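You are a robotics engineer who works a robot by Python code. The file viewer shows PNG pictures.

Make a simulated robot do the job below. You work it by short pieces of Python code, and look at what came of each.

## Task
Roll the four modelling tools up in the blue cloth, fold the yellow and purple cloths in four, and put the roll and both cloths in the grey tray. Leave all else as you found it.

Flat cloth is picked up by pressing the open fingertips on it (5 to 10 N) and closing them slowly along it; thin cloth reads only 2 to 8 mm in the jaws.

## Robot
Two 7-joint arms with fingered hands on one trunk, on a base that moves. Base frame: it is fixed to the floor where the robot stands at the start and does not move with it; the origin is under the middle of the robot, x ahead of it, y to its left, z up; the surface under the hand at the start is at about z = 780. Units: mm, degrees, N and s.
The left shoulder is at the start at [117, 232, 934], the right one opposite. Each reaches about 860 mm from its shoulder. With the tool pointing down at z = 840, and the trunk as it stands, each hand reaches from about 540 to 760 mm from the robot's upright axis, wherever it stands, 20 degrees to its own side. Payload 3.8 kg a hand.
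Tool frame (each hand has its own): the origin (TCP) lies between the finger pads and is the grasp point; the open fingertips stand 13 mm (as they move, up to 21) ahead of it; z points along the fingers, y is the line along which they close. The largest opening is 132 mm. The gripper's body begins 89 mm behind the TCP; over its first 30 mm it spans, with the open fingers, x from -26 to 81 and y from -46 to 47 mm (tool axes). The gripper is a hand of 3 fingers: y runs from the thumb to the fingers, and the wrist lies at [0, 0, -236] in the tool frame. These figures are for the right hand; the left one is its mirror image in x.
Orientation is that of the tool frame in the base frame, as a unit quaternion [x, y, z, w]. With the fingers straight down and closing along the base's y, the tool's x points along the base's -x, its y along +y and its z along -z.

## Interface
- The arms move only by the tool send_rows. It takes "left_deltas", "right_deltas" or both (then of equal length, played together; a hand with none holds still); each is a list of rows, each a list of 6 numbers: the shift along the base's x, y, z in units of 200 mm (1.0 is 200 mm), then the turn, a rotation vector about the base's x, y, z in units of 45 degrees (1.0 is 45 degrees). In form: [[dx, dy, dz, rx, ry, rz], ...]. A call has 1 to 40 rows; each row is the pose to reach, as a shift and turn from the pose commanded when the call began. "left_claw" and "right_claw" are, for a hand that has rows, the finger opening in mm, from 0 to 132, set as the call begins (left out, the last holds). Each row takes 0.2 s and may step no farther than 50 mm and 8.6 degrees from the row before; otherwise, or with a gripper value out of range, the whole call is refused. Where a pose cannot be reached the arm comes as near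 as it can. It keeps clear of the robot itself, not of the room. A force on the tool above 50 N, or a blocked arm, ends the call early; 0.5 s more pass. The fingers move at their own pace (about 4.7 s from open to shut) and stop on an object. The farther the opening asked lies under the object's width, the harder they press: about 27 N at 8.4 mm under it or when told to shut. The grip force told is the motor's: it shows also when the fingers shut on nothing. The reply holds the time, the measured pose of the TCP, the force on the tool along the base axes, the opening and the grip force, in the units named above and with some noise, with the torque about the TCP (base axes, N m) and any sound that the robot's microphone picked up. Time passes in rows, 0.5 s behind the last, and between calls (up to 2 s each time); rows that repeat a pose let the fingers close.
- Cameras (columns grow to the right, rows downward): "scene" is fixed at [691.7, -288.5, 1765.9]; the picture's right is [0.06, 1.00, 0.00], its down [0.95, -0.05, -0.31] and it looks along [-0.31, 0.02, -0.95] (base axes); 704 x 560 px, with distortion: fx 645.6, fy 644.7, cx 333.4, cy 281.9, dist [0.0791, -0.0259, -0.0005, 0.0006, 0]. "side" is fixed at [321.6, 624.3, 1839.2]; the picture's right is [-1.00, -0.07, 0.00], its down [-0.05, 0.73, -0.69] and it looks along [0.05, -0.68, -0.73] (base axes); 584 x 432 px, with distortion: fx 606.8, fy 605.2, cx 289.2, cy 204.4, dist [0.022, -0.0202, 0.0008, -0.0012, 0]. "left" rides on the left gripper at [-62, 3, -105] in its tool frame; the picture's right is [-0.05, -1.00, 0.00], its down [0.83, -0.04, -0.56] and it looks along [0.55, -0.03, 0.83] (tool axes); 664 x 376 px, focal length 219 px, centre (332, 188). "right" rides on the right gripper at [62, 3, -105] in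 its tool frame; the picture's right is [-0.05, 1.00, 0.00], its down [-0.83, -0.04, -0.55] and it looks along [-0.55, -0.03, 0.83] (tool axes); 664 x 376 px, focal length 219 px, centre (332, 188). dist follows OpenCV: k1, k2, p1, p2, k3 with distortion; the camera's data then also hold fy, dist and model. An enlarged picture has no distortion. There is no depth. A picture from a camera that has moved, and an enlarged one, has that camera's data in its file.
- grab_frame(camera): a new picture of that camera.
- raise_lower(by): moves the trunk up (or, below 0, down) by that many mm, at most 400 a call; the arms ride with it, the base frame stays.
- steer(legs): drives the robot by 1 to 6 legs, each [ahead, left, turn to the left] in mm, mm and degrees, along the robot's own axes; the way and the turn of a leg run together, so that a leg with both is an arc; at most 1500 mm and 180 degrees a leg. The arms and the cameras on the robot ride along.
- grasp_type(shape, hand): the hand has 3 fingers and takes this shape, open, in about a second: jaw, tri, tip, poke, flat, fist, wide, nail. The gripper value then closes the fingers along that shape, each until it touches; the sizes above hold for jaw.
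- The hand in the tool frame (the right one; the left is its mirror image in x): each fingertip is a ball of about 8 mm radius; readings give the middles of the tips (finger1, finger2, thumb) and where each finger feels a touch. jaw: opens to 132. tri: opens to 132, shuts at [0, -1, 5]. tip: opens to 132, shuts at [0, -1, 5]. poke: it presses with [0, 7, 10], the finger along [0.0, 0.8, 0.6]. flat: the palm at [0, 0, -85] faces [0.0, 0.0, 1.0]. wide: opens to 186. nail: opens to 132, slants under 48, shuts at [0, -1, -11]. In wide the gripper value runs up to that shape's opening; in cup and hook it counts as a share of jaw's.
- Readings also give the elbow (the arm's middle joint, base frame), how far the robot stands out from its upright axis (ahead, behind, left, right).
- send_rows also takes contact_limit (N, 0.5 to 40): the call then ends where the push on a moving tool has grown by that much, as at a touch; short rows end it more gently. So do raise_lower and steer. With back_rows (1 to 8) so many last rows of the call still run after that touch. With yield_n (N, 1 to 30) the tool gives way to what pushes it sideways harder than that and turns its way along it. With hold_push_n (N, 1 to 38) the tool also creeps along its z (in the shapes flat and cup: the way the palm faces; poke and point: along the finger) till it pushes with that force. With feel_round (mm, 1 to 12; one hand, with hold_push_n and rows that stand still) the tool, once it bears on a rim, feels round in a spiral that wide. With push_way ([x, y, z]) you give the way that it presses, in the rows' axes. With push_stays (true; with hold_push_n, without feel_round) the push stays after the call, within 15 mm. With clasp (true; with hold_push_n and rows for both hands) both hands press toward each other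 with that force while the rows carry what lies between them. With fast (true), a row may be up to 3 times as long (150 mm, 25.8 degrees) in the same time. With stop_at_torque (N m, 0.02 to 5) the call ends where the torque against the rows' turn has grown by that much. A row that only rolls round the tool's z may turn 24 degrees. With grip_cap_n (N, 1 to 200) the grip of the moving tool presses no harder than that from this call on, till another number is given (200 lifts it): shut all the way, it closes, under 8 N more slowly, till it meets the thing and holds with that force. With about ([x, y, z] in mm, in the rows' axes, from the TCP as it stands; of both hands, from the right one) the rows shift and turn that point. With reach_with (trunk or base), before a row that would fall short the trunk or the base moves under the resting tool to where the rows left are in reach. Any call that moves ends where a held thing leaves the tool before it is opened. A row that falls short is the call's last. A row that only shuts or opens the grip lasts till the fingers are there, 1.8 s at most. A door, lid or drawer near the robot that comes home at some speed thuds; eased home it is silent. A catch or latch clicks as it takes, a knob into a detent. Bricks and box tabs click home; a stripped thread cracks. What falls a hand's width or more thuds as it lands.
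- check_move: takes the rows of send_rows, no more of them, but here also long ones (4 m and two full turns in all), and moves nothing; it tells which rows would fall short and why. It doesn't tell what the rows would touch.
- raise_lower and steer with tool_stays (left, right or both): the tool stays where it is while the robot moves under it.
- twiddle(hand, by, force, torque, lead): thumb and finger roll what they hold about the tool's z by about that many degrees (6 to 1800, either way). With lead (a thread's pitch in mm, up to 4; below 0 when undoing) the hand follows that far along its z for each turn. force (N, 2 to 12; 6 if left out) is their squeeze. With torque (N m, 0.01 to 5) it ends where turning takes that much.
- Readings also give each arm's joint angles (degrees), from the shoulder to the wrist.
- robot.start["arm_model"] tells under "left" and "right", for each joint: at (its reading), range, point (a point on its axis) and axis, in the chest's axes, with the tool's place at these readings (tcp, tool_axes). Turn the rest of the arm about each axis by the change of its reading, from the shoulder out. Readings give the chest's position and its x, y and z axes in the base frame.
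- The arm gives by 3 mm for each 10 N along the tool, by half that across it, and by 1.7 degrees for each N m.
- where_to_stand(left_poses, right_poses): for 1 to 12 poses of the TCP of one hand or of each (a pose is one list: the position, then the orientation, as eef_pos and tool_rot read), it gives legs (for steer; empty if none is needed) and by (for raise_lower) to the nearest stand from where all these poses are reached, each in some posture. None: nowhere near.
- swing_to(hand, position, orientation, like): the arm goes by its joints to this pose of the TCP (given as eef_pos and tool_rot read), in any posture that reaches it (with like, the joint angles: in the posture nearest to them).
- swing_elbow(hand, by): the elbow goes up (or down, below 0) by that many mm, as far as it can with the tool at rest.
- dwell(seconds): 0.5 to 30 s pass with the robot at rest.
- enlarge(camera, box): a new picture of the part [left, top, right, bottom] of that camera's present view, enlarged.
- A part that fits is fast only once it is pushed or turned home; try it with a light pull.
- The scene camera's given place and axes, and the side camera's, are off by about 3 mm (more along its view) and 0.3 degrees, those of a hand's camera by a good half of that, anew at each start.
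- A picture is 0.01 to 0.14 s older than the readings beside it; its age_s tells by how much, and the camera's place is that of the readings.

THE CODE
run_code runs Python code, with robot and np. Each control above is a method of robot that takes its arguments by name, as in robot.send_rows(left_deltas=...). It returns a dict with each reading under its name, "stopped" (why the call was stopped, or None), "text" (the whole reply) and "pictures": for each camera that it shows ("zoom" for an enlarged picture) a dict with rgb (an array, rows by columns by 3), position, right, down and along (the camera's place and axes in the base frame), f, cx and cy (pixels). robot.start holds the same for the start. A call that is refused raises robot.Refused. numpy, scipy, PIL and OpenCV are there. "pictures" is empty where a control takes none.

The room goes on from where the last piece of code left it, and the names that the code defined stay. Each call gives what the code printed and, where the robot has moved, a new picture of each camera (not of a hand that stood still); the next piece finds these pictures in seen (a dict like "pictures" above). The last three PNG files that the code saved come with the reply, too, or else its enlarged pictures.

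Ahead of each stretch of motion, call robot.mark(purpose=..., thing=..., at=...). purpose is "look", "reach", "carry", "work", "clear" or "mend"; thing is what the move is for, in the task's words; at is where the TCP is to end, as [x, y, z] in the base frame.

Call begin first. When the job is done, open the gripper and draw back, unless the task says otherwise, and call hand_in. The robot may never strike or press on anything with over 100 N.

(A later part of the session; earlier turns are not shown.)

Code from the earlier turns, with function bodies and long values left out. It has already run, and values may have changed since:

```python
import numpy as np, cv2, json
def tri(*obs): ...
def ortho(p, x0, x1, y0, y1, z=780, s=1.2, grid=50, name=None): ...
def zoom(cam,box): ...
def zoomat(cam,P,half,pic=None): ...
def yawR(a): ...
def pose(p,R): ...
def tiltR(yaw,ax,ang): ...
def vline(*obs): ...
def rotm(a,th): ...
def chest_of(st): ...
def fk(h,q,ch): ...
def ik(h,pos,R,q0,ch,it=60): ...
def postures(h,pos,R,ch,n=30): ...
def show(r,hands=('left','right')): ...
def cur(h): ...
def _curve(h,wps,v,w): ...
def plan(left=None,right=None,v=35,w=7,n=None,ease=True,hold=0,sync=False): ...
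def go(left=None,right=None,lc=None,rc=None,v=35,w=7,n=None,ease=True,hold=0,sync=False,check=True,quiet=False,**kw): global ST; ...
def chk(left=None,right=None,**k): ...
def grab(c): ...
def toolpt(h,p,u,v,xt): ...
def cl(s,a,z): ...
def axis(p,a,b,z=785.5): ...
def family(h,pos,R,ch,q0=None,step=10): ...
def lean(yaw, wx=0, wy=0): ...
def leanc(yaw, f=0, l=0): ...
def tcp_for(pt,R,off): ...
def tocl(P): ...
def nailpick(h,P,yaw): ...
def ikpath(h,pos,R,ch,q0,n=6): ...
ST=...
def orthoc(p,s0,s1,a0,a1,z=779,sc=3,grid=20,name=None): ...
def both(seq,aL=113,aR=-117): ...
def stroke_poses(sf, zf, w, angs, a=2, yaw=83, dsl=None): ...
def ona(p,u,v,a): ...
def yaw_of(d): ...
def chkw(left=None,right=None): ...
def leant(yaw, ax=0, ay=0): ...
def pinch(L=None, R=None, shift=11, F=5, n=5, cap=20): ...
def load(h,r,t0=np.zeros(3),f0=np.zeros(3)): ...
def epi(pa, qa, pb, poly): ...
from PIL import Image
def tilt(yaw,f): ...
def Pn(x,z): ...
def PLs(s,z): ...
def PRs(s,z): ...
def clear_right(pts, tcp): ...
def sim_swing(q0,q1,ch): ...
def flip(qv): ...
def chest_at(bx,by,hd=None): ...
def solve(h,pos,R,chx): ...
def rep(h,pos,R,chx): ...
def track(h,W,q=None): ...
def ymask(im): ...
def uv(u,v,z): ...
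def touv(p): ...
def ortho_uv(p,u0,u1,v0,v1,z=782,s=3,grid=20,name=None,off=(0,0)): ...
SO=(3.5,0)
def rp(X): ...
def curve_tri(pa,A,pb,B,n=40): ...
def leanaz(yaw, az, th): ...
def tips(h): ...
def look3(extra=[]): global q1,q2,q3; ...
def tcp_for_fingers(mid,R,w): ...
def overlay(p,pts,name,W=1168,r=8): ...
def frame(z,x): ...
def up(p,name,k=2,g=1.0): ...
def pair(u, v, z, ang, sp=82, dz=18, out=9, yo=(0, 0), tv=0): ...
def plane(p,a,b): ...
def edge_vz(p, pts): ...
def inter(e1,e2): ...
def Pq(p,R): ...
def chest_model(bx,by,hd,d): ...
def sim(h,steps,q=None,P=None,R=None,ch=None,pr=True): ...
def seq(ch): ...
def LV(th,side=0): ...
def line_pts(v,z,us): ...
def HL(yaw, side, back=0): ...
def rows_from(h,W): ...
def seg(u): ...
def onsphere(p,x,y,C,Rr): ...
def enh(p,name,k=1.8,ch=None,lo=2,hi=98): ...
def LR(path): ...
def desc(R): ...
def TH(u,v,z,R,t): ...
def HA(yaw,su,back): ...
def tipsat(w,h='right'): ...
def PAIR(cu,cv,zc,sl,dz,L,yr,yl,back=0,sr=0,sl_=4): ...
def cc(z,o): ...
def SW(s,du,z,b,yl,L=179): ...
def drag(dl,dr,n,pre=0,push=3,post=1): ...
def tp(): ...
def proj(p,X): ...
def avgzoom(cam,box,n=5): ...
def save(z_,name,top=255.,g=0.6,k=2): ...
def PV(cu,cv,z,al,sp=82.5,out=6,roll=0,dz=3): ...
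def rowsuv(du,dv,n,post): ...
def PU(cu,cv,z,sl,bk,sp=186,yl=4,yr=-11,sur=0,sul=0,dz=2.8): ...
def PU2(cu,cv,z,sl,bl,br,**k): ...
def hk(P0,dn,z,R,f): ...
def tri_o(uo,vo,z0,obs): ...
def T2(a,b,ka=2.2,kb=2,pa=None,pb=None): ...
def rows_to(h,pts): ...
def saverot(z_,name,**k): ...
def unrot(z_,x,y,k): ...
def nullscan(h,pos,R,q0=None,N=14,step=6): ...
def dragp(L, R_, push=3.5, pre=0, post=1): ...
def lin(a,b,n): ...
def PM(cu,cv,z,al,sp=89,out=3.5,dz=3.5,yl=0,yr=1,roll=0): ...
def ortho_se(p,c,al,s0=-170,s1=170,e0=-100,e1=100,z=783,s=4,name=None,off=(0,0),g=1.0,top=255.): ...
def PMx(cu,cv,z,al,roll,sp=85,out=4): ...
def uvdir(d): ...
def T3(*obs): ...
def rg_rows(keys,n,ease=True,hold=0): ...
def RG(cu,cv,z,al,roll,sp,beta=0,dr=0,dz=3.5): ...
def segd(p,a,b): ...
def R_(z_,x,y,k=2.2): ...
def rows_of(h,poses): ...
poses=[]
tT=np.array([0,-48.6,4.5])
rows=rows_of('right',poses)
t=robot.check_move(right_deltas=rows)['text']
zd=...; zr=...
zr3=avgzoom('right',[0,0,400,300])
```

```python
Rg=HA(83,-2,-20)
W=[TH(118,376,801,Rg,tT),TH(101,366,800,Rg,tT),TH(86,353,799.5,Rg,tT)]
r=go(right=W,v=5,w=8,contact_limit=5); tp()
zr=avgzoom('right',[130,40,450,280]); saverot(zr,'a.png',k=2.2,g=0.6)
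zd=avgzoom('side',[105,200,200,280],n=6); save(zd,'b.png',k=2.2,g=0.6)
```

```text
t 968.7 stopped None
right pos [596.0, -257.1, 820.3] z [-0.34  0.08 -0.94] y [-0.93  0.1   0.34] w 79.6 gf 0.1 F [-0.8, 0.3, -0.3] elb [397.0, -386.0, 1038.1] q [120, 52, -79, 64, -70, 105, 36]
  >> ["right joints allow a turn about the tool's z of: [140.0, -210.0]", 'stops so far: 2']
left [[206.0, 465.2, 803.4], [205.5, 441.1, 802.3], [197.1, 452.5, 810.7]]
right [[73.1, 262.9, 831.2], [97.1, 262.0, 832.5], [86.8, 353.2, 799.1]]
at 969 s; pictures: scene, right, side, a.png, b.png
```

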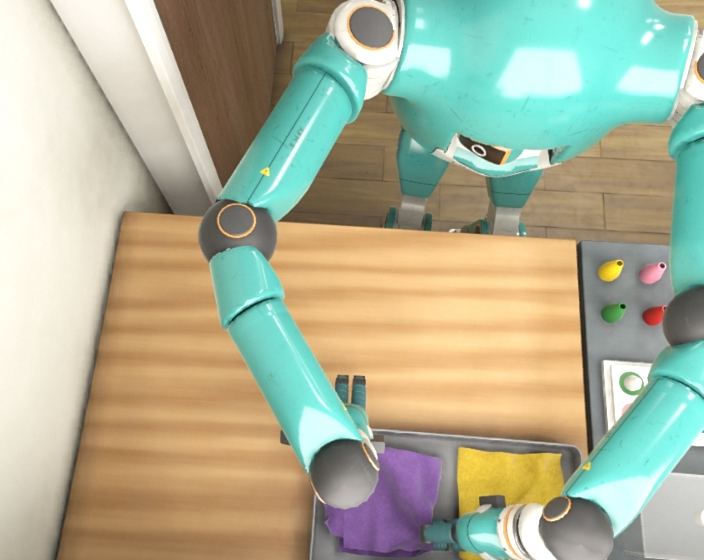

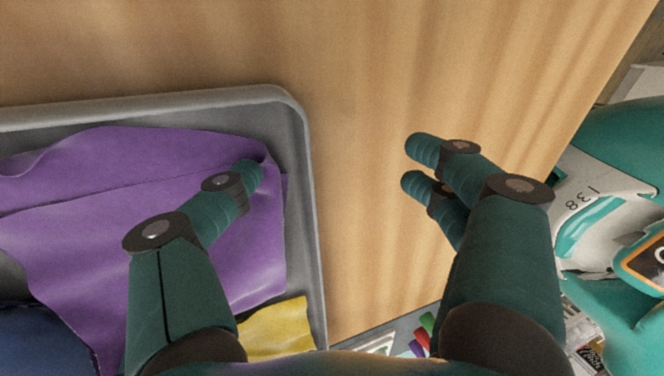

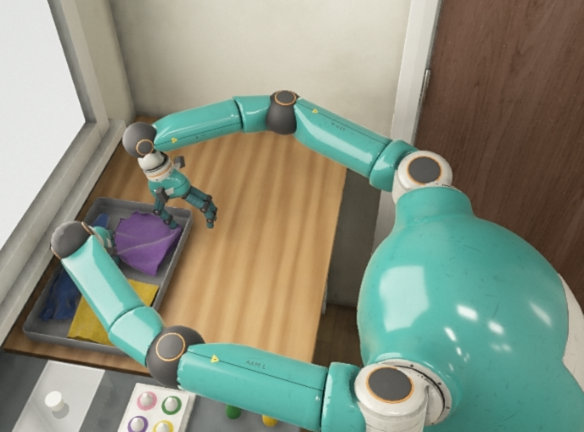

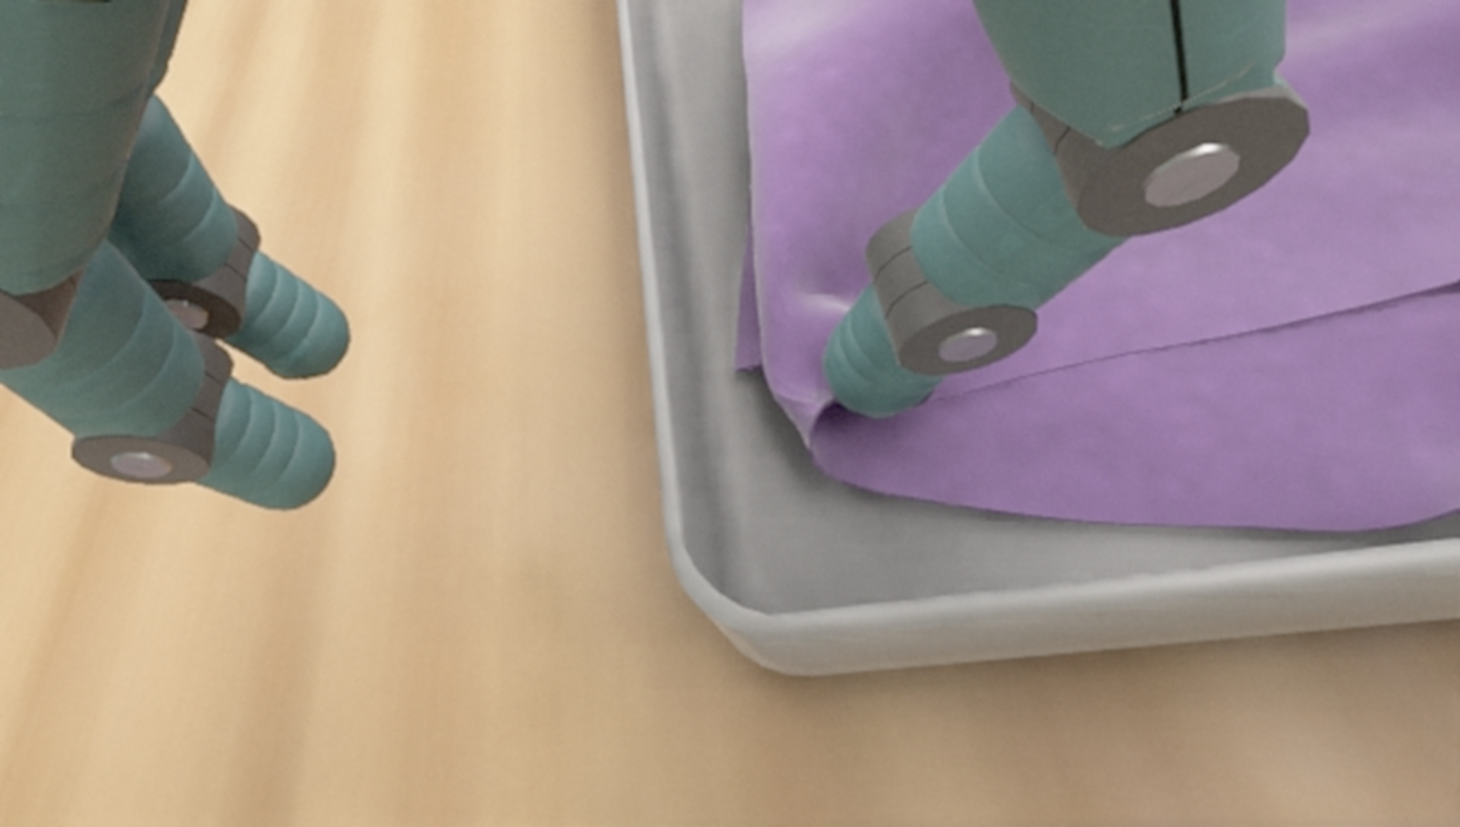

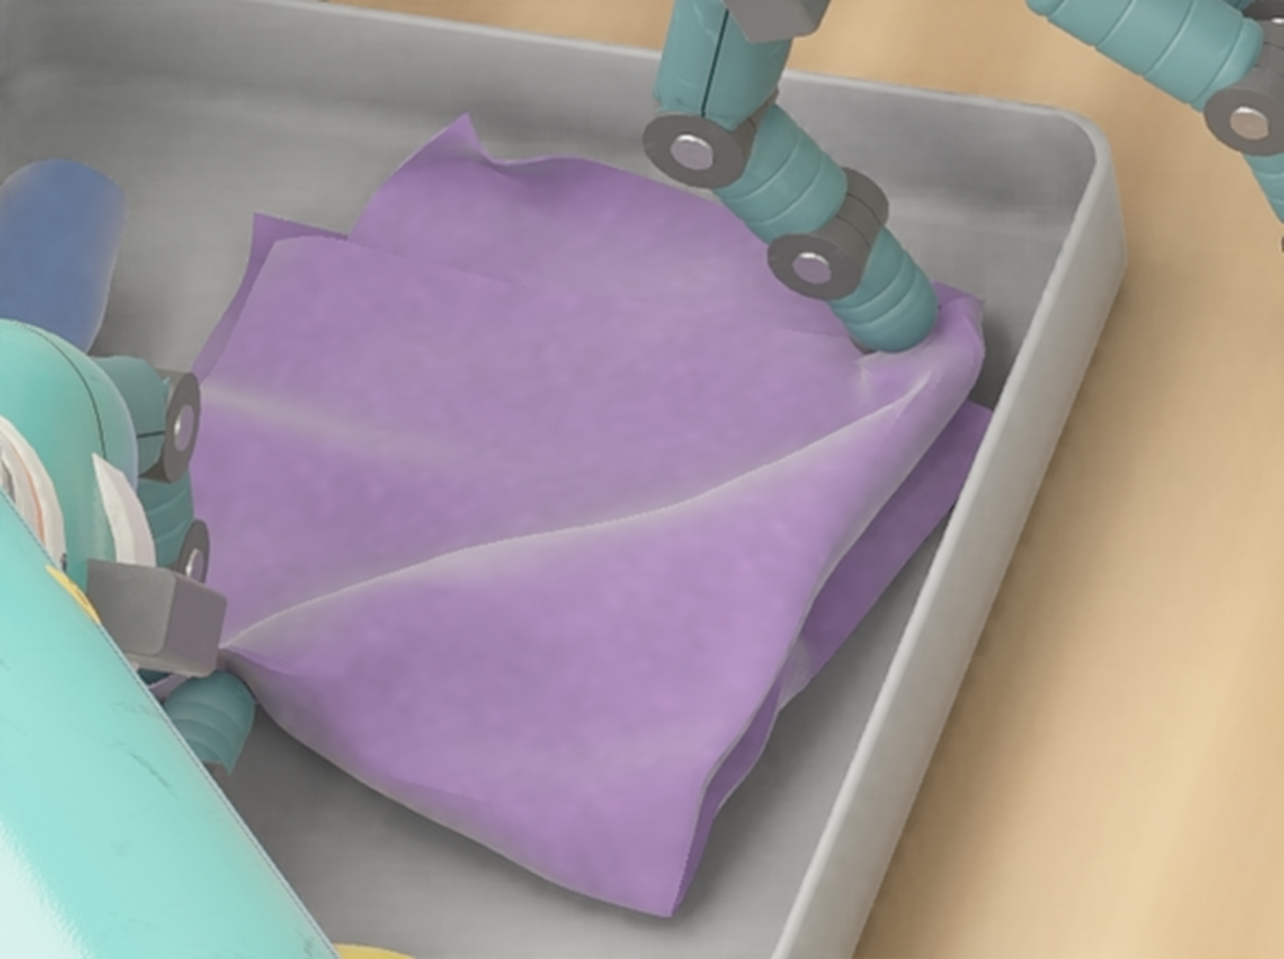

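```python
W=[TH(78,345,797,Rg,tT)]
r=go(right=W,v=3,w=8,contact_limit=4); tp()
P,R=cur('right')
robot.mark(purpose='clear',thing='purple cloth',at=[float(x) for x in P+[0,0,45]])
r=go(right=[(P+[0,0,45],R)],v=10,w=8); tp()
zr=avgzoom('right',[0,0,420,300]); saverot(zr,'a.png',k=2.2,g=0.6)
zd=avgzoom('side',[105,200,200,280],n=6); save(zd,'b.png',k=2.2,g=0.6)
ortho_se(zr,(140,420),0,s0=-110,s1=110,e0=-110,e1=110,z=790,s=4.5,name='c.png',g=0.6);
```

```text
t 970.0 stopped None
right pos [587.4, -264.1, 818.1] z [-0.34  0.07 -0.94] y [-0.93  0.12  0.34] w 79.6 gf 0.0 F [-0.7, 0.6, -0.3] elb [390.2, -396.2, 1038.2] q [120, 54, -79, 67, -70, 105, 37]
  >> ["right joints allow a turn about the tool's z of: [140.0, -210.0]", 'stops so far: 2']
left [[206.1, 465.1, 803.4], [205.6, 441.0, 802.3], [197.2, 452.5, 810.7]]
right [[65.6, 255.1, 829.0], [89.7, 254.4, 830.1], [78.2, 345.6, 797.0]]
t 971.6 stopped None
right pos [587.3, -264.2, 863.1] z [-0.34  0.07 -0.94] y [-0.93  0.12  0.34] w 79.6 gf 0.0 F [-0.7, 0.2, -0.5] elb [388.8, -391.9, 1068.0] q [126, 55, -82, 65, -66, 107, 37]
  >> ["right joints allow a turn about the tool's z of: [140.0, -210.0]", 'stops so far: 2']
left [[206.0, 465.2, 803.6], [205.5, 441.1, 802.5], [197.1, 452.5, 810.9]]
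right [[65.5, 255.0, 874.0], [89.6, 254.3, 875.1], [78.0, 345.5, 842.0]]
at 972 s; pictures: scene, right, side, a.png, b.png, c.png
```

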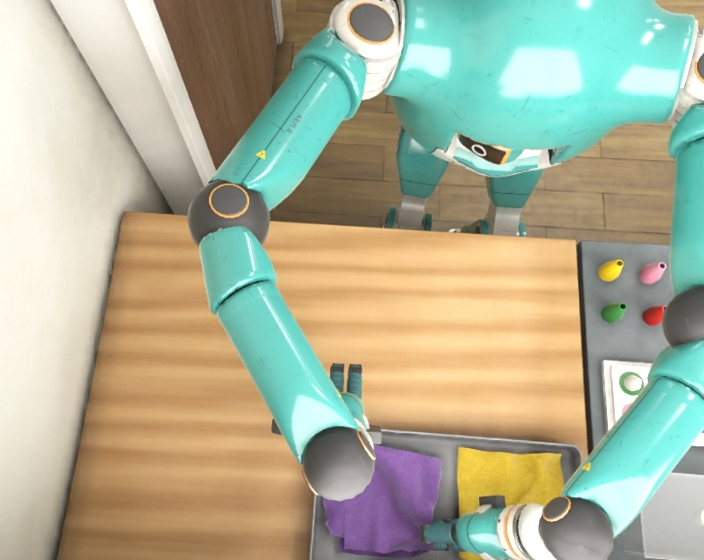

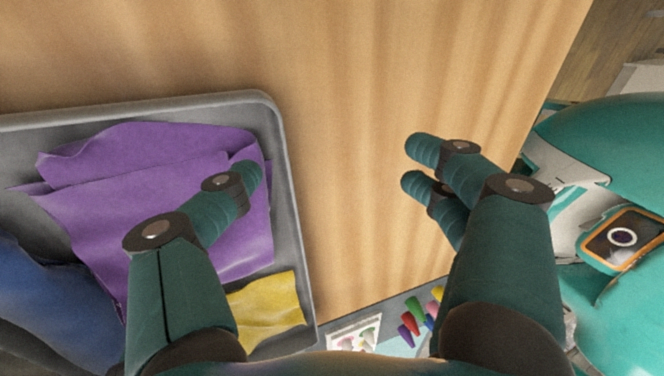

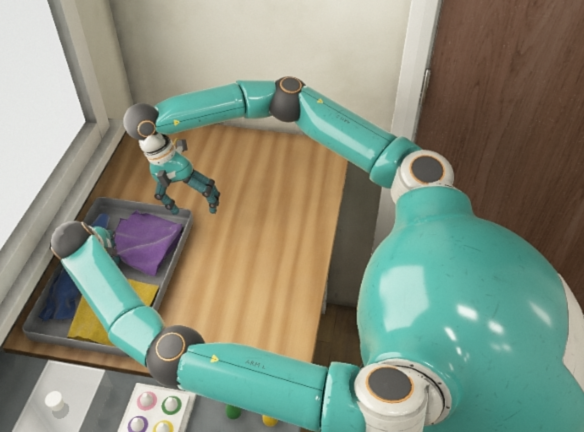

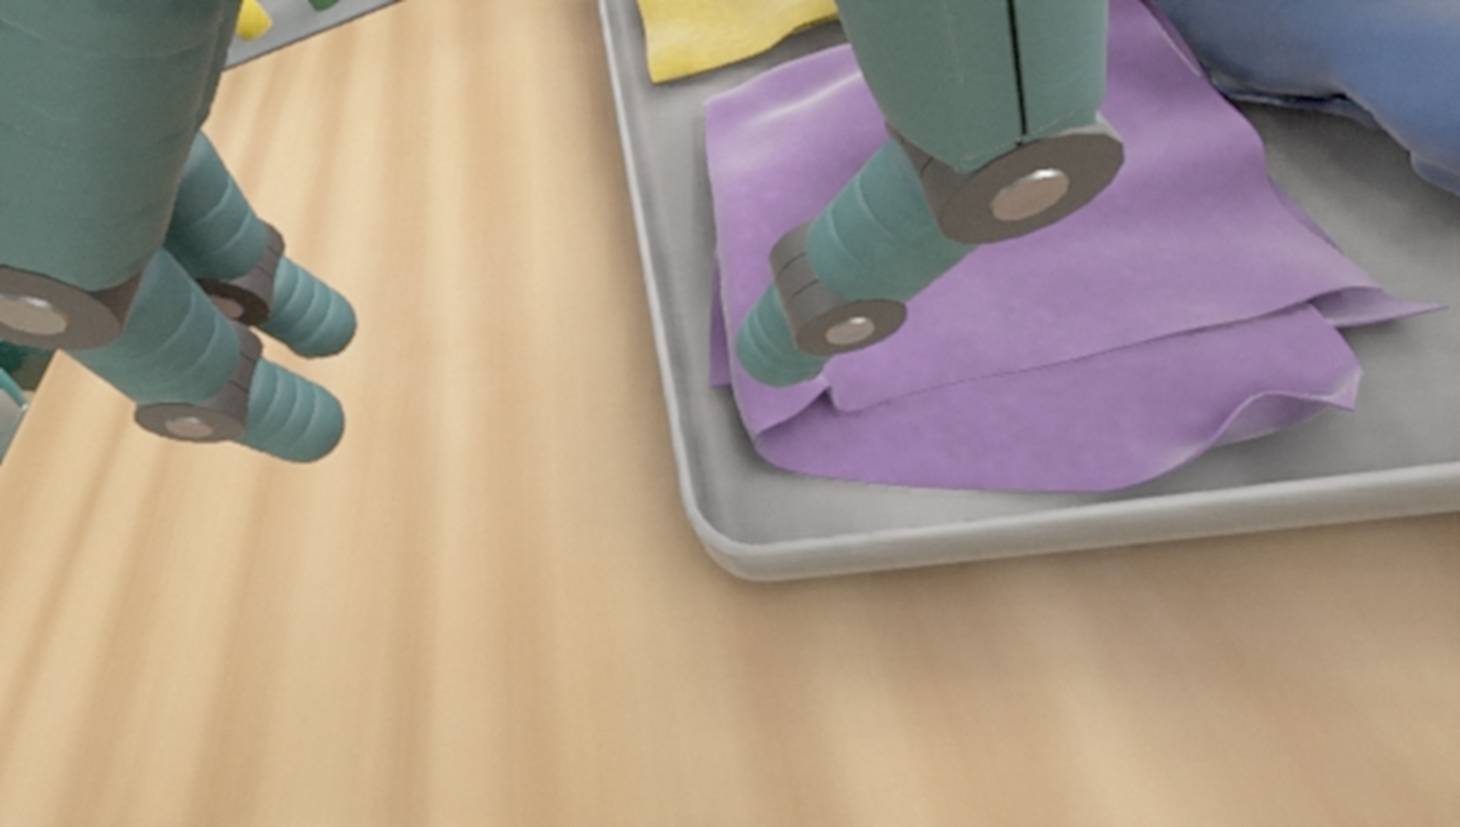

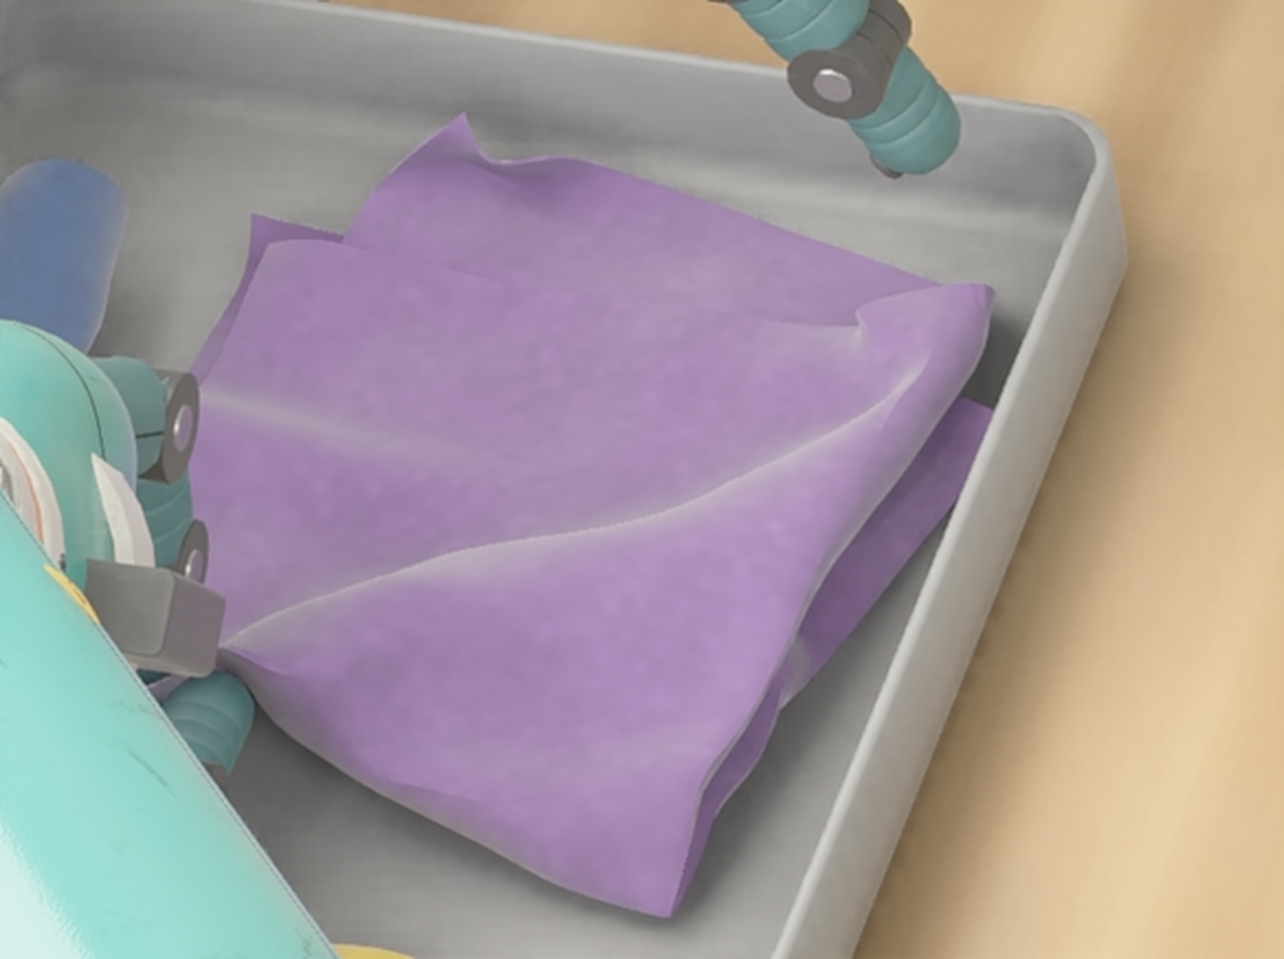

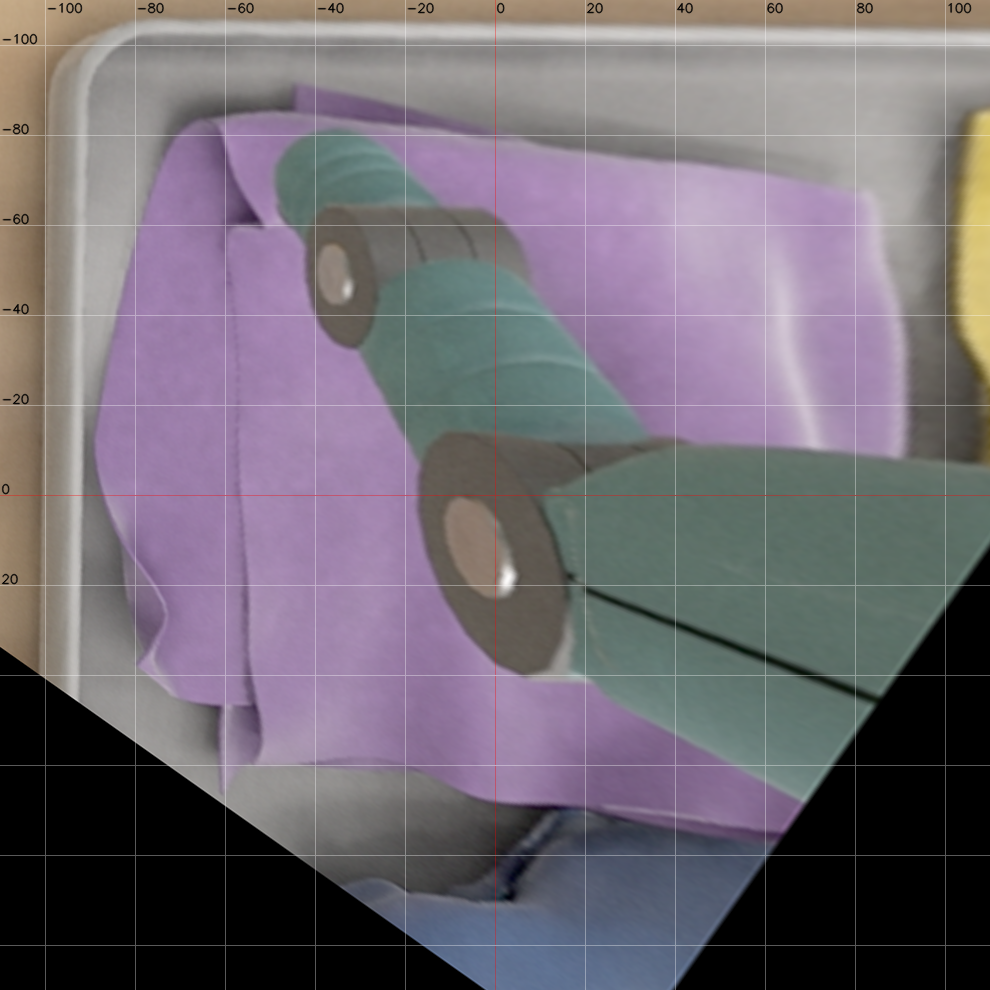

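```python
P,R=cur('left'); zt=R.as_matrix()[:,2]
robot.mark(purpose='clear',thing='purple cloth',at=[float(x) for x in uv(300,330,930)])
r=robot.send_rows(left_deltas=[[0,0,1.5/200,0,0,0],[0,0,3/200,0,0,0],[0,0,4/200,0,0,0]],left_claw=16); ST.update(r); show(r,['left']); tp()
P,R=cur('left')
PR,RR=cur('right')
WL=[(P-zt*18+[0,0,4],R),(P-zt*40+[0,0,14],R),(uv(250,400,900),HA(-5,25,12))]
WR=[(PR+uvdir([-2,-4])+[0,0,4],RR),(PR+uvdir([-8,-14])+[0,0,10],HA(83,-3,-14)),(uv(30,255,890),HA(80,-6,-4))]
track('right',WR)
r=go(left=WL,right=WR,v=14,w=6,sync=True); tp()
zs=avgzoom('scene',[305,420,475,560]); save(zs,'a.png',k=1.8,g=0.8)
zd=avgzoom('side',[75,195,200,290],n=6); save(zd,'b.png',k=2.2,g=0.6)
zl=avgzoom('left',[200,0,560,280]); save(zl,'c.png',k=2.2,g=0.7)
```

```text
t 972.5 stopped None
left pos [753.1, -158.2, 813.4] z [ 0.04 -0.53 -0.85] y [ 0.09  0.85 -0.52] w 18.4 gf 0.0 F [-0.4, 0.0, -0.7] elb [524.1, 167.1, 996.1] q [117, 28, -64, 41, -80, 70, -50]
left [[215.5, 464.7, 801.1], [213.7, 440.7, 800.1], [186.0, 453.3, 819.6]]
right [[65.5, 254.9, 873.6], [89.6, 254.2, 874.7], [78.4, 345.4, 841.6]]
r [ 583. -265.  867.] err 0.0 [126, 56, -82, 67, -66, 108, 37] elb [ 386. -395. 1070.] clr 192
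r [ 572. -270.  873.] err 0.1 [126, 63, -80, 78, -67, 102, 41] elb [ 362. -424. 1078.] clr 170
r [ 536. -306.  890.] err 0.0 [125, 79, -77, 96, -69, 94, 46] elb [ 292. -482. 1090.] clr 109
t 975.0 stopped None
left pos [706.3, -105.1, 900.4] z [ 0.15 -0.43 -0.89] y [ 0.13  0.9  -0.42] w 17.6 gf 0.0 F [-0.3, 0.0, -0.4] elb [529.9, 253.8, 1048.1] q [122, 46, -66, 74, -85, 74, -29]
right pos [535.4, -305.8, 890.1] z [-0.06  0.11 -0.99] y [-0.98  0.17  0.08] w 79.6 gf 0.1 F [-0.7, 0.2, -0.2] elb [292.0, -482.0, 1087.8] q [124, 79, -76, 96, -69, 94, 46]
  >> ["left joints allow a turn about the tool's z of: [140.0, -200.0]", "right joints allow a turn about the tool's z of: [130.0, -220.0]", 'stops so far: 2']
left [[263.9, 412.5, 891.0], [261.9, 388.8, 887.2], [232.1, 400.1, 903.9]]
right [[20.4, 206.9, 887.3], [44.4, 207.2, 889.9], [28.5, 303.2, 881.9]]
at 975 s; pictures: scene, right, left, side, a.png, b.png, c.png
```

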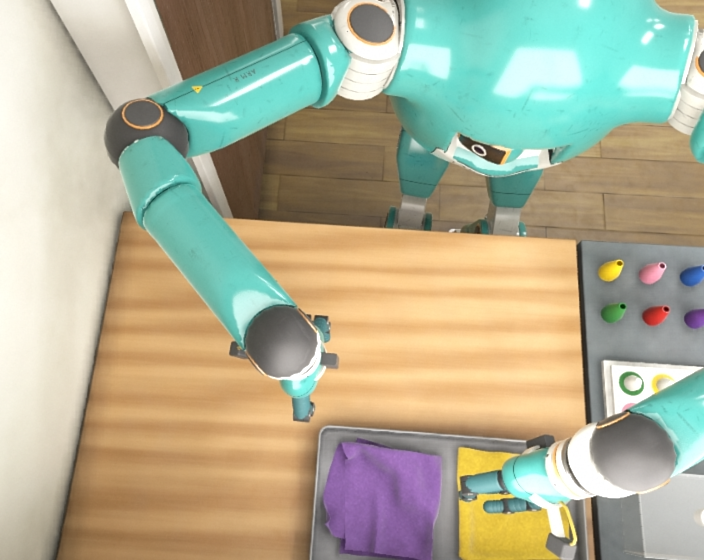

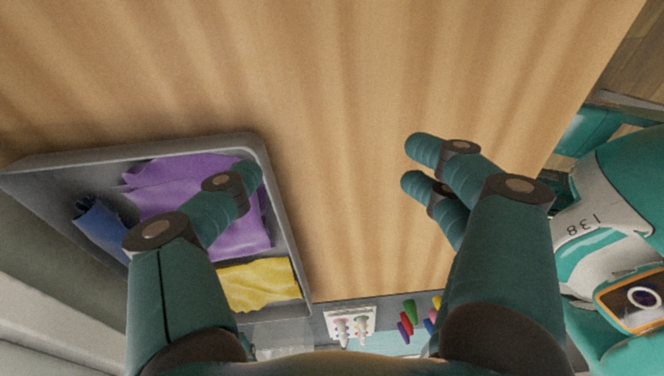

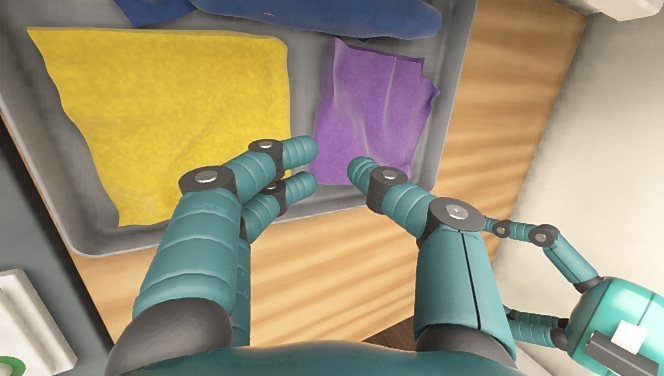

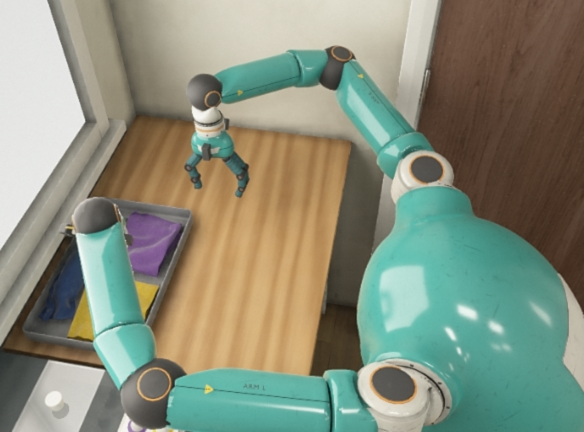

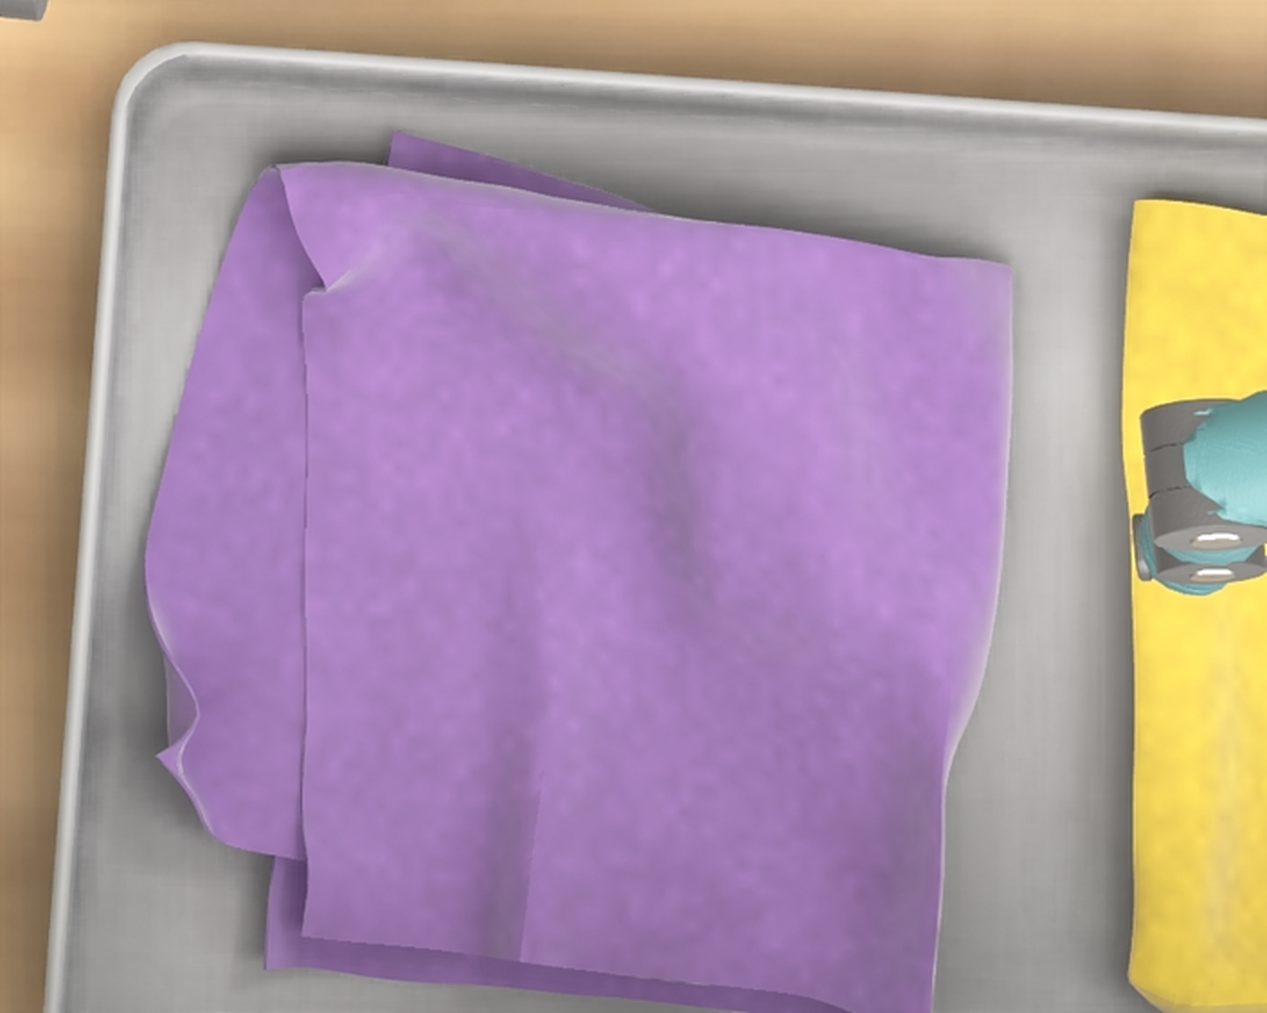

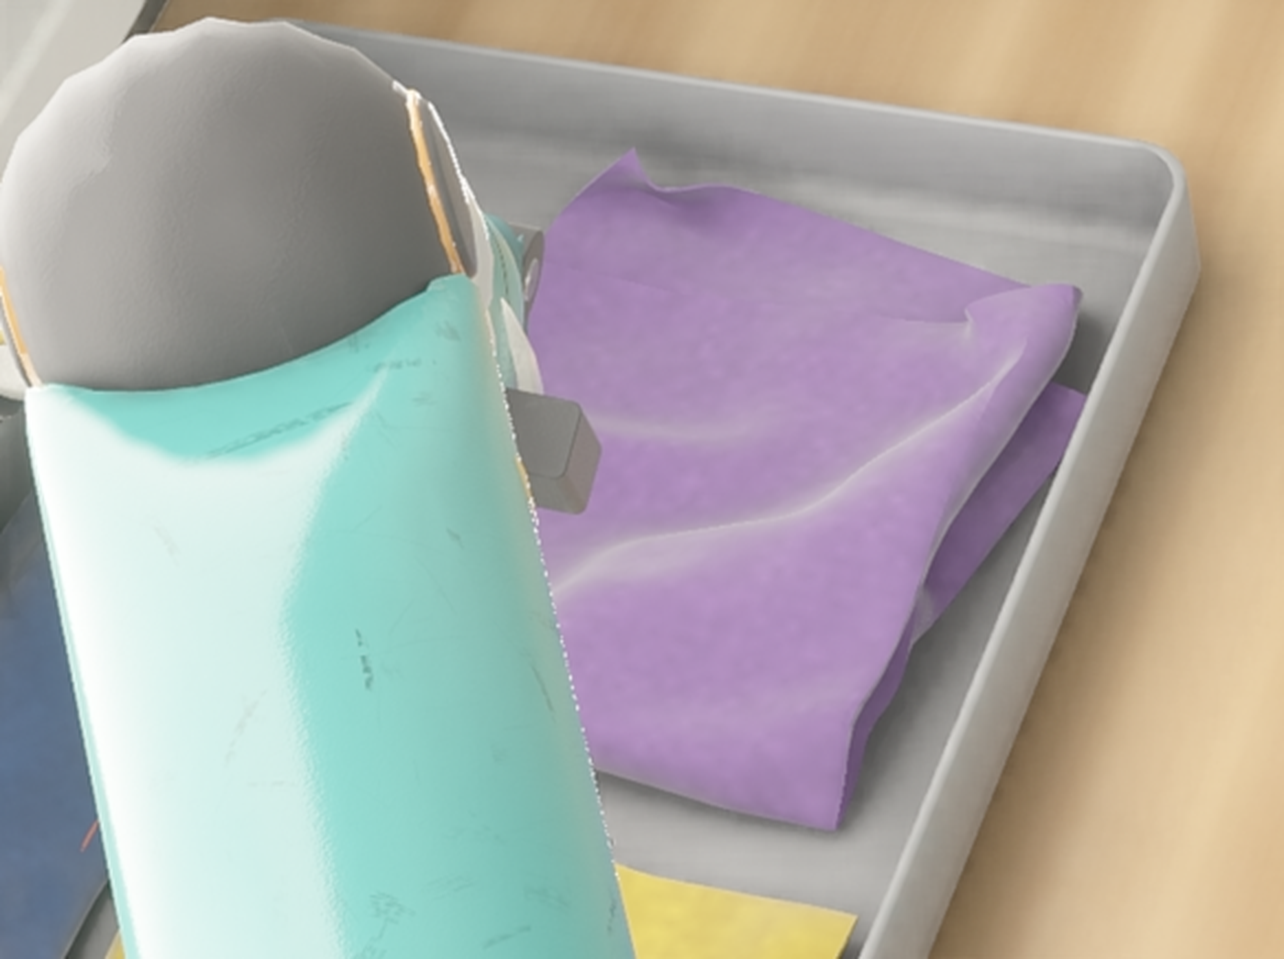

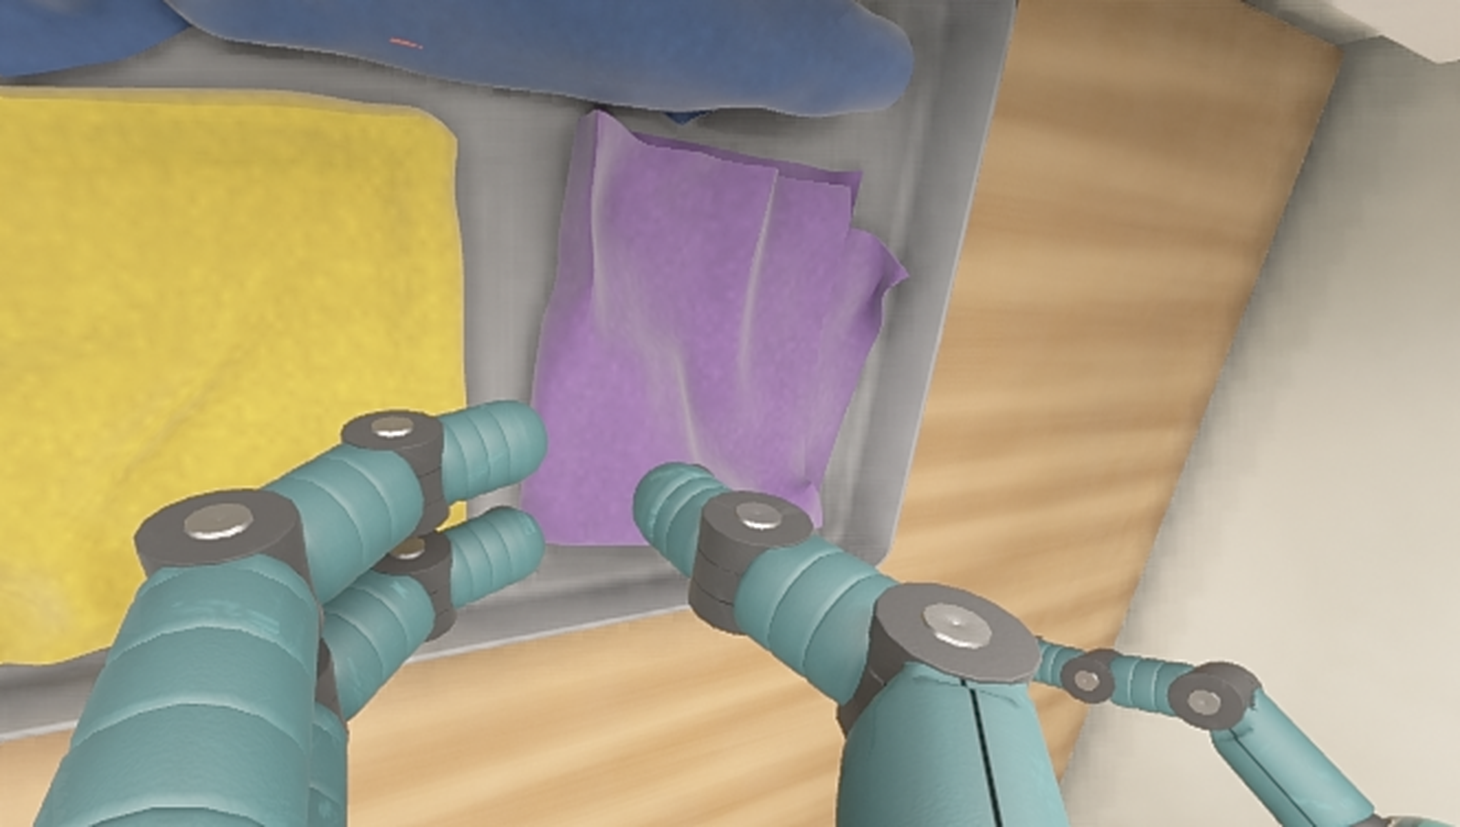

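```python
zl=avgzoom('left',[305,25,450,200]); save(zl,'a.png',k=2.2,g=0.7)
zr=avgzoom('right',[60,135,310,290]); saverot(zr,'b.png',k=2.2,g=0.6)
ortho_se(zs,(140,420),0,s0=-110,s1=120,e0=-110,e1=80,z=788,s=5.5,name='c.png',off=SO,g=0.8);
```

```text
at 975 s; pictures: a.png, b.png, c.png
```

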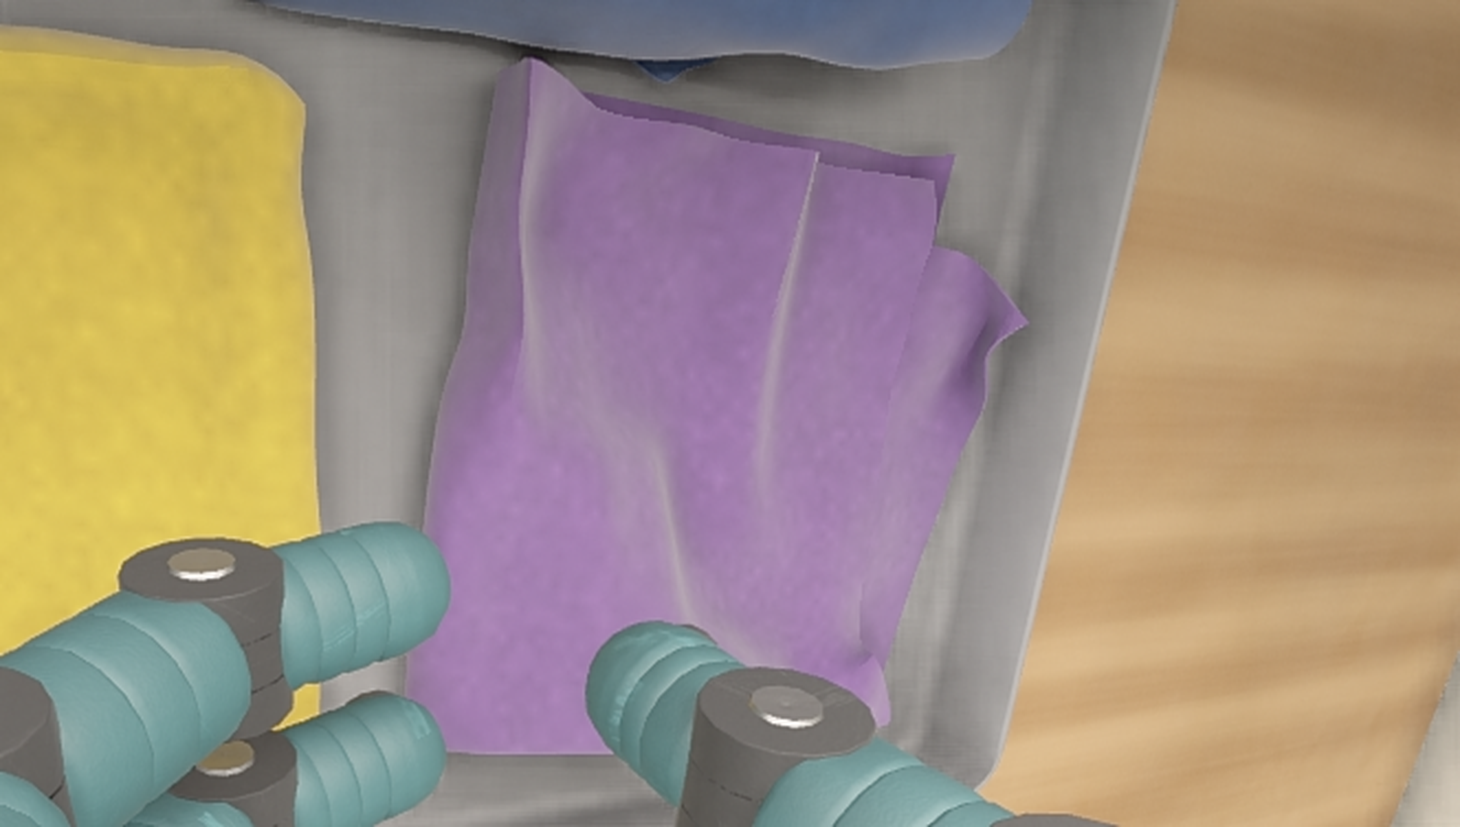

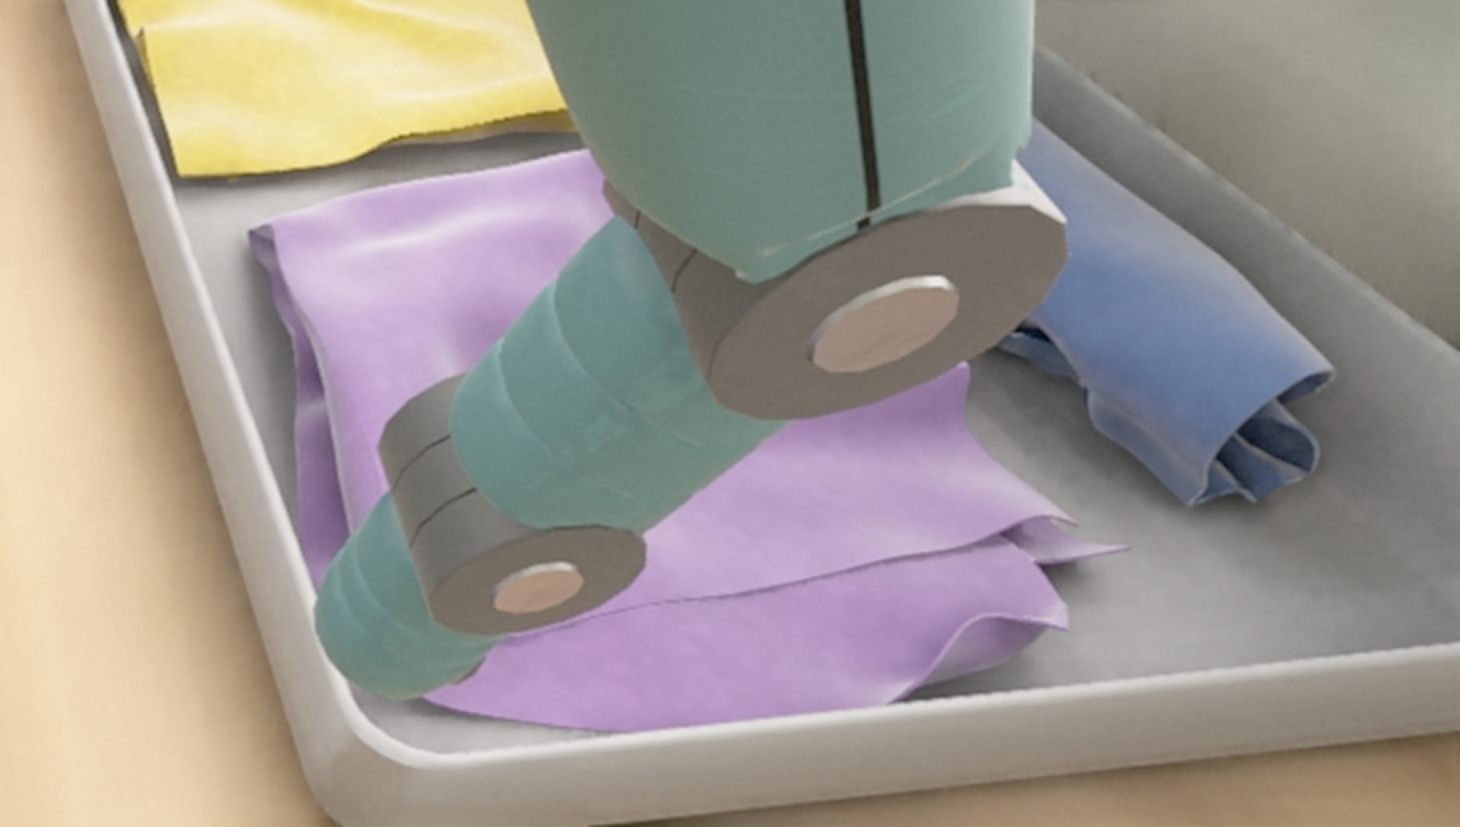

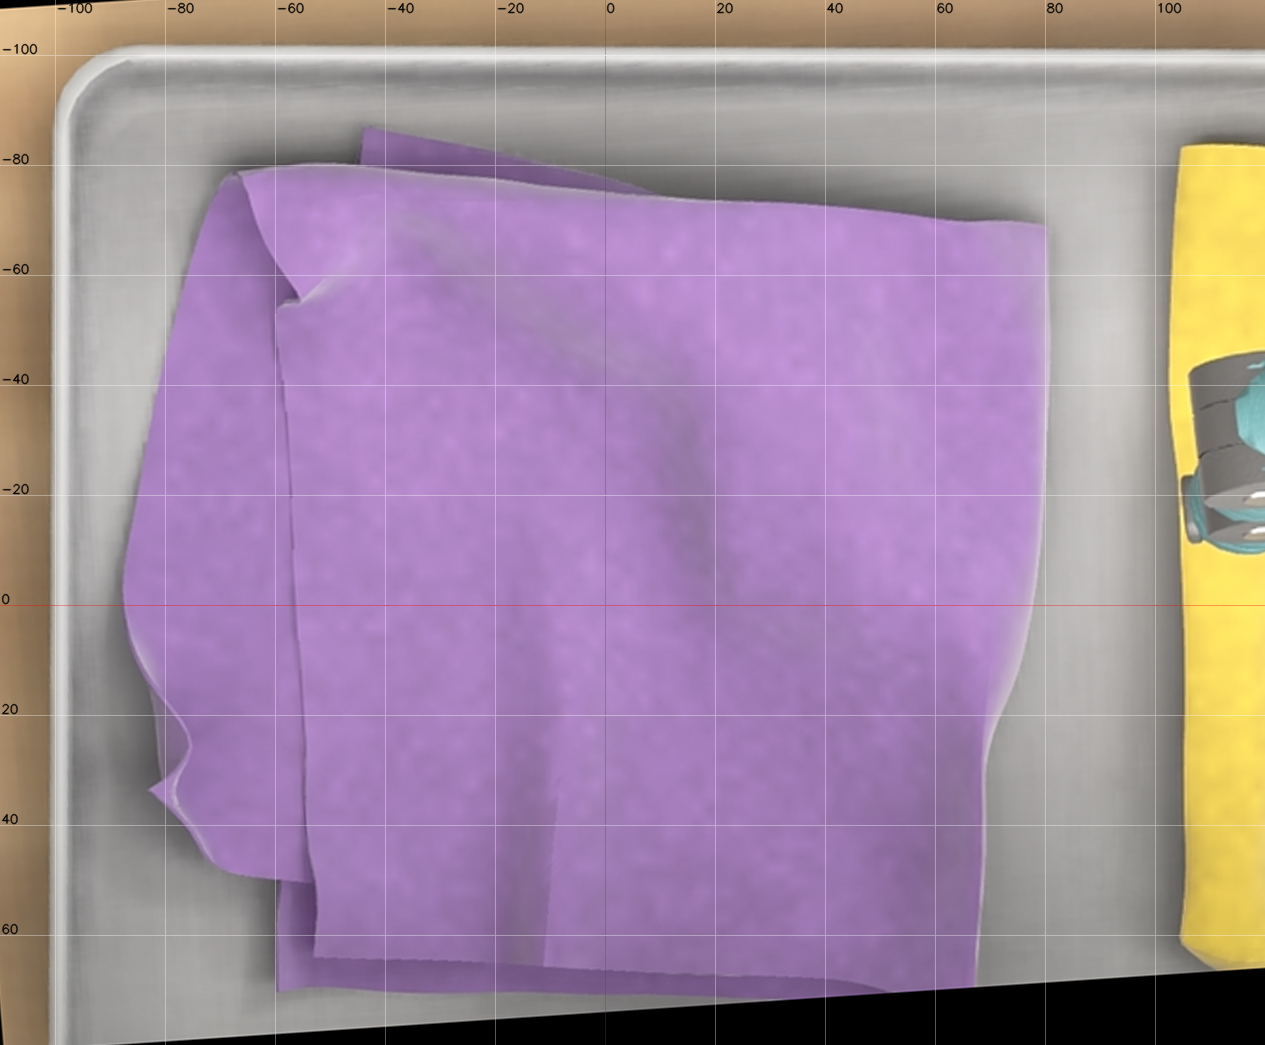

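```python
import inspect
p=grab('scene'); s=grab('side')
def proj(p,X):
    D=np.array(X,float)-np.array(p['position']); A=D@np.array(p['along'])
    return np.array([p['cx']+p['f']*(D@np.array(p['right']))/A, p['cy']+p.get('fy',p['f'])*(D@np.array(p['down']))/A])
for nm,c in (('scene',p),('side',s)):
    print(nm,[proj(c,uv(u,v,800)).round() for u,v in((40,318),(414,318),(414,554),(40,554))])
Image.fromarray(p['rgb']).resize((1408,1120),Image.LANCZOS).save('a_scene.png')
Image.fromarray(s['rgb']).resize((1168,864),Image.LANCZOS).save('a_side.png')
r_=grab('right'); Image.fromarray(r_['rgb']).resize((1328,752),Image.LANCZOS).save('a_right.png')
```

```text
scene [array([320., 425.]), array([576., 443.]), array([585., 623.]), array([307., 602.])]
side [array([196., 215.]), array([139., 358.]), array([ 24., 337.]), array([100., 201.])]
at 975 s; pictures: a_scene.png, a_side.png, a_right.png
```

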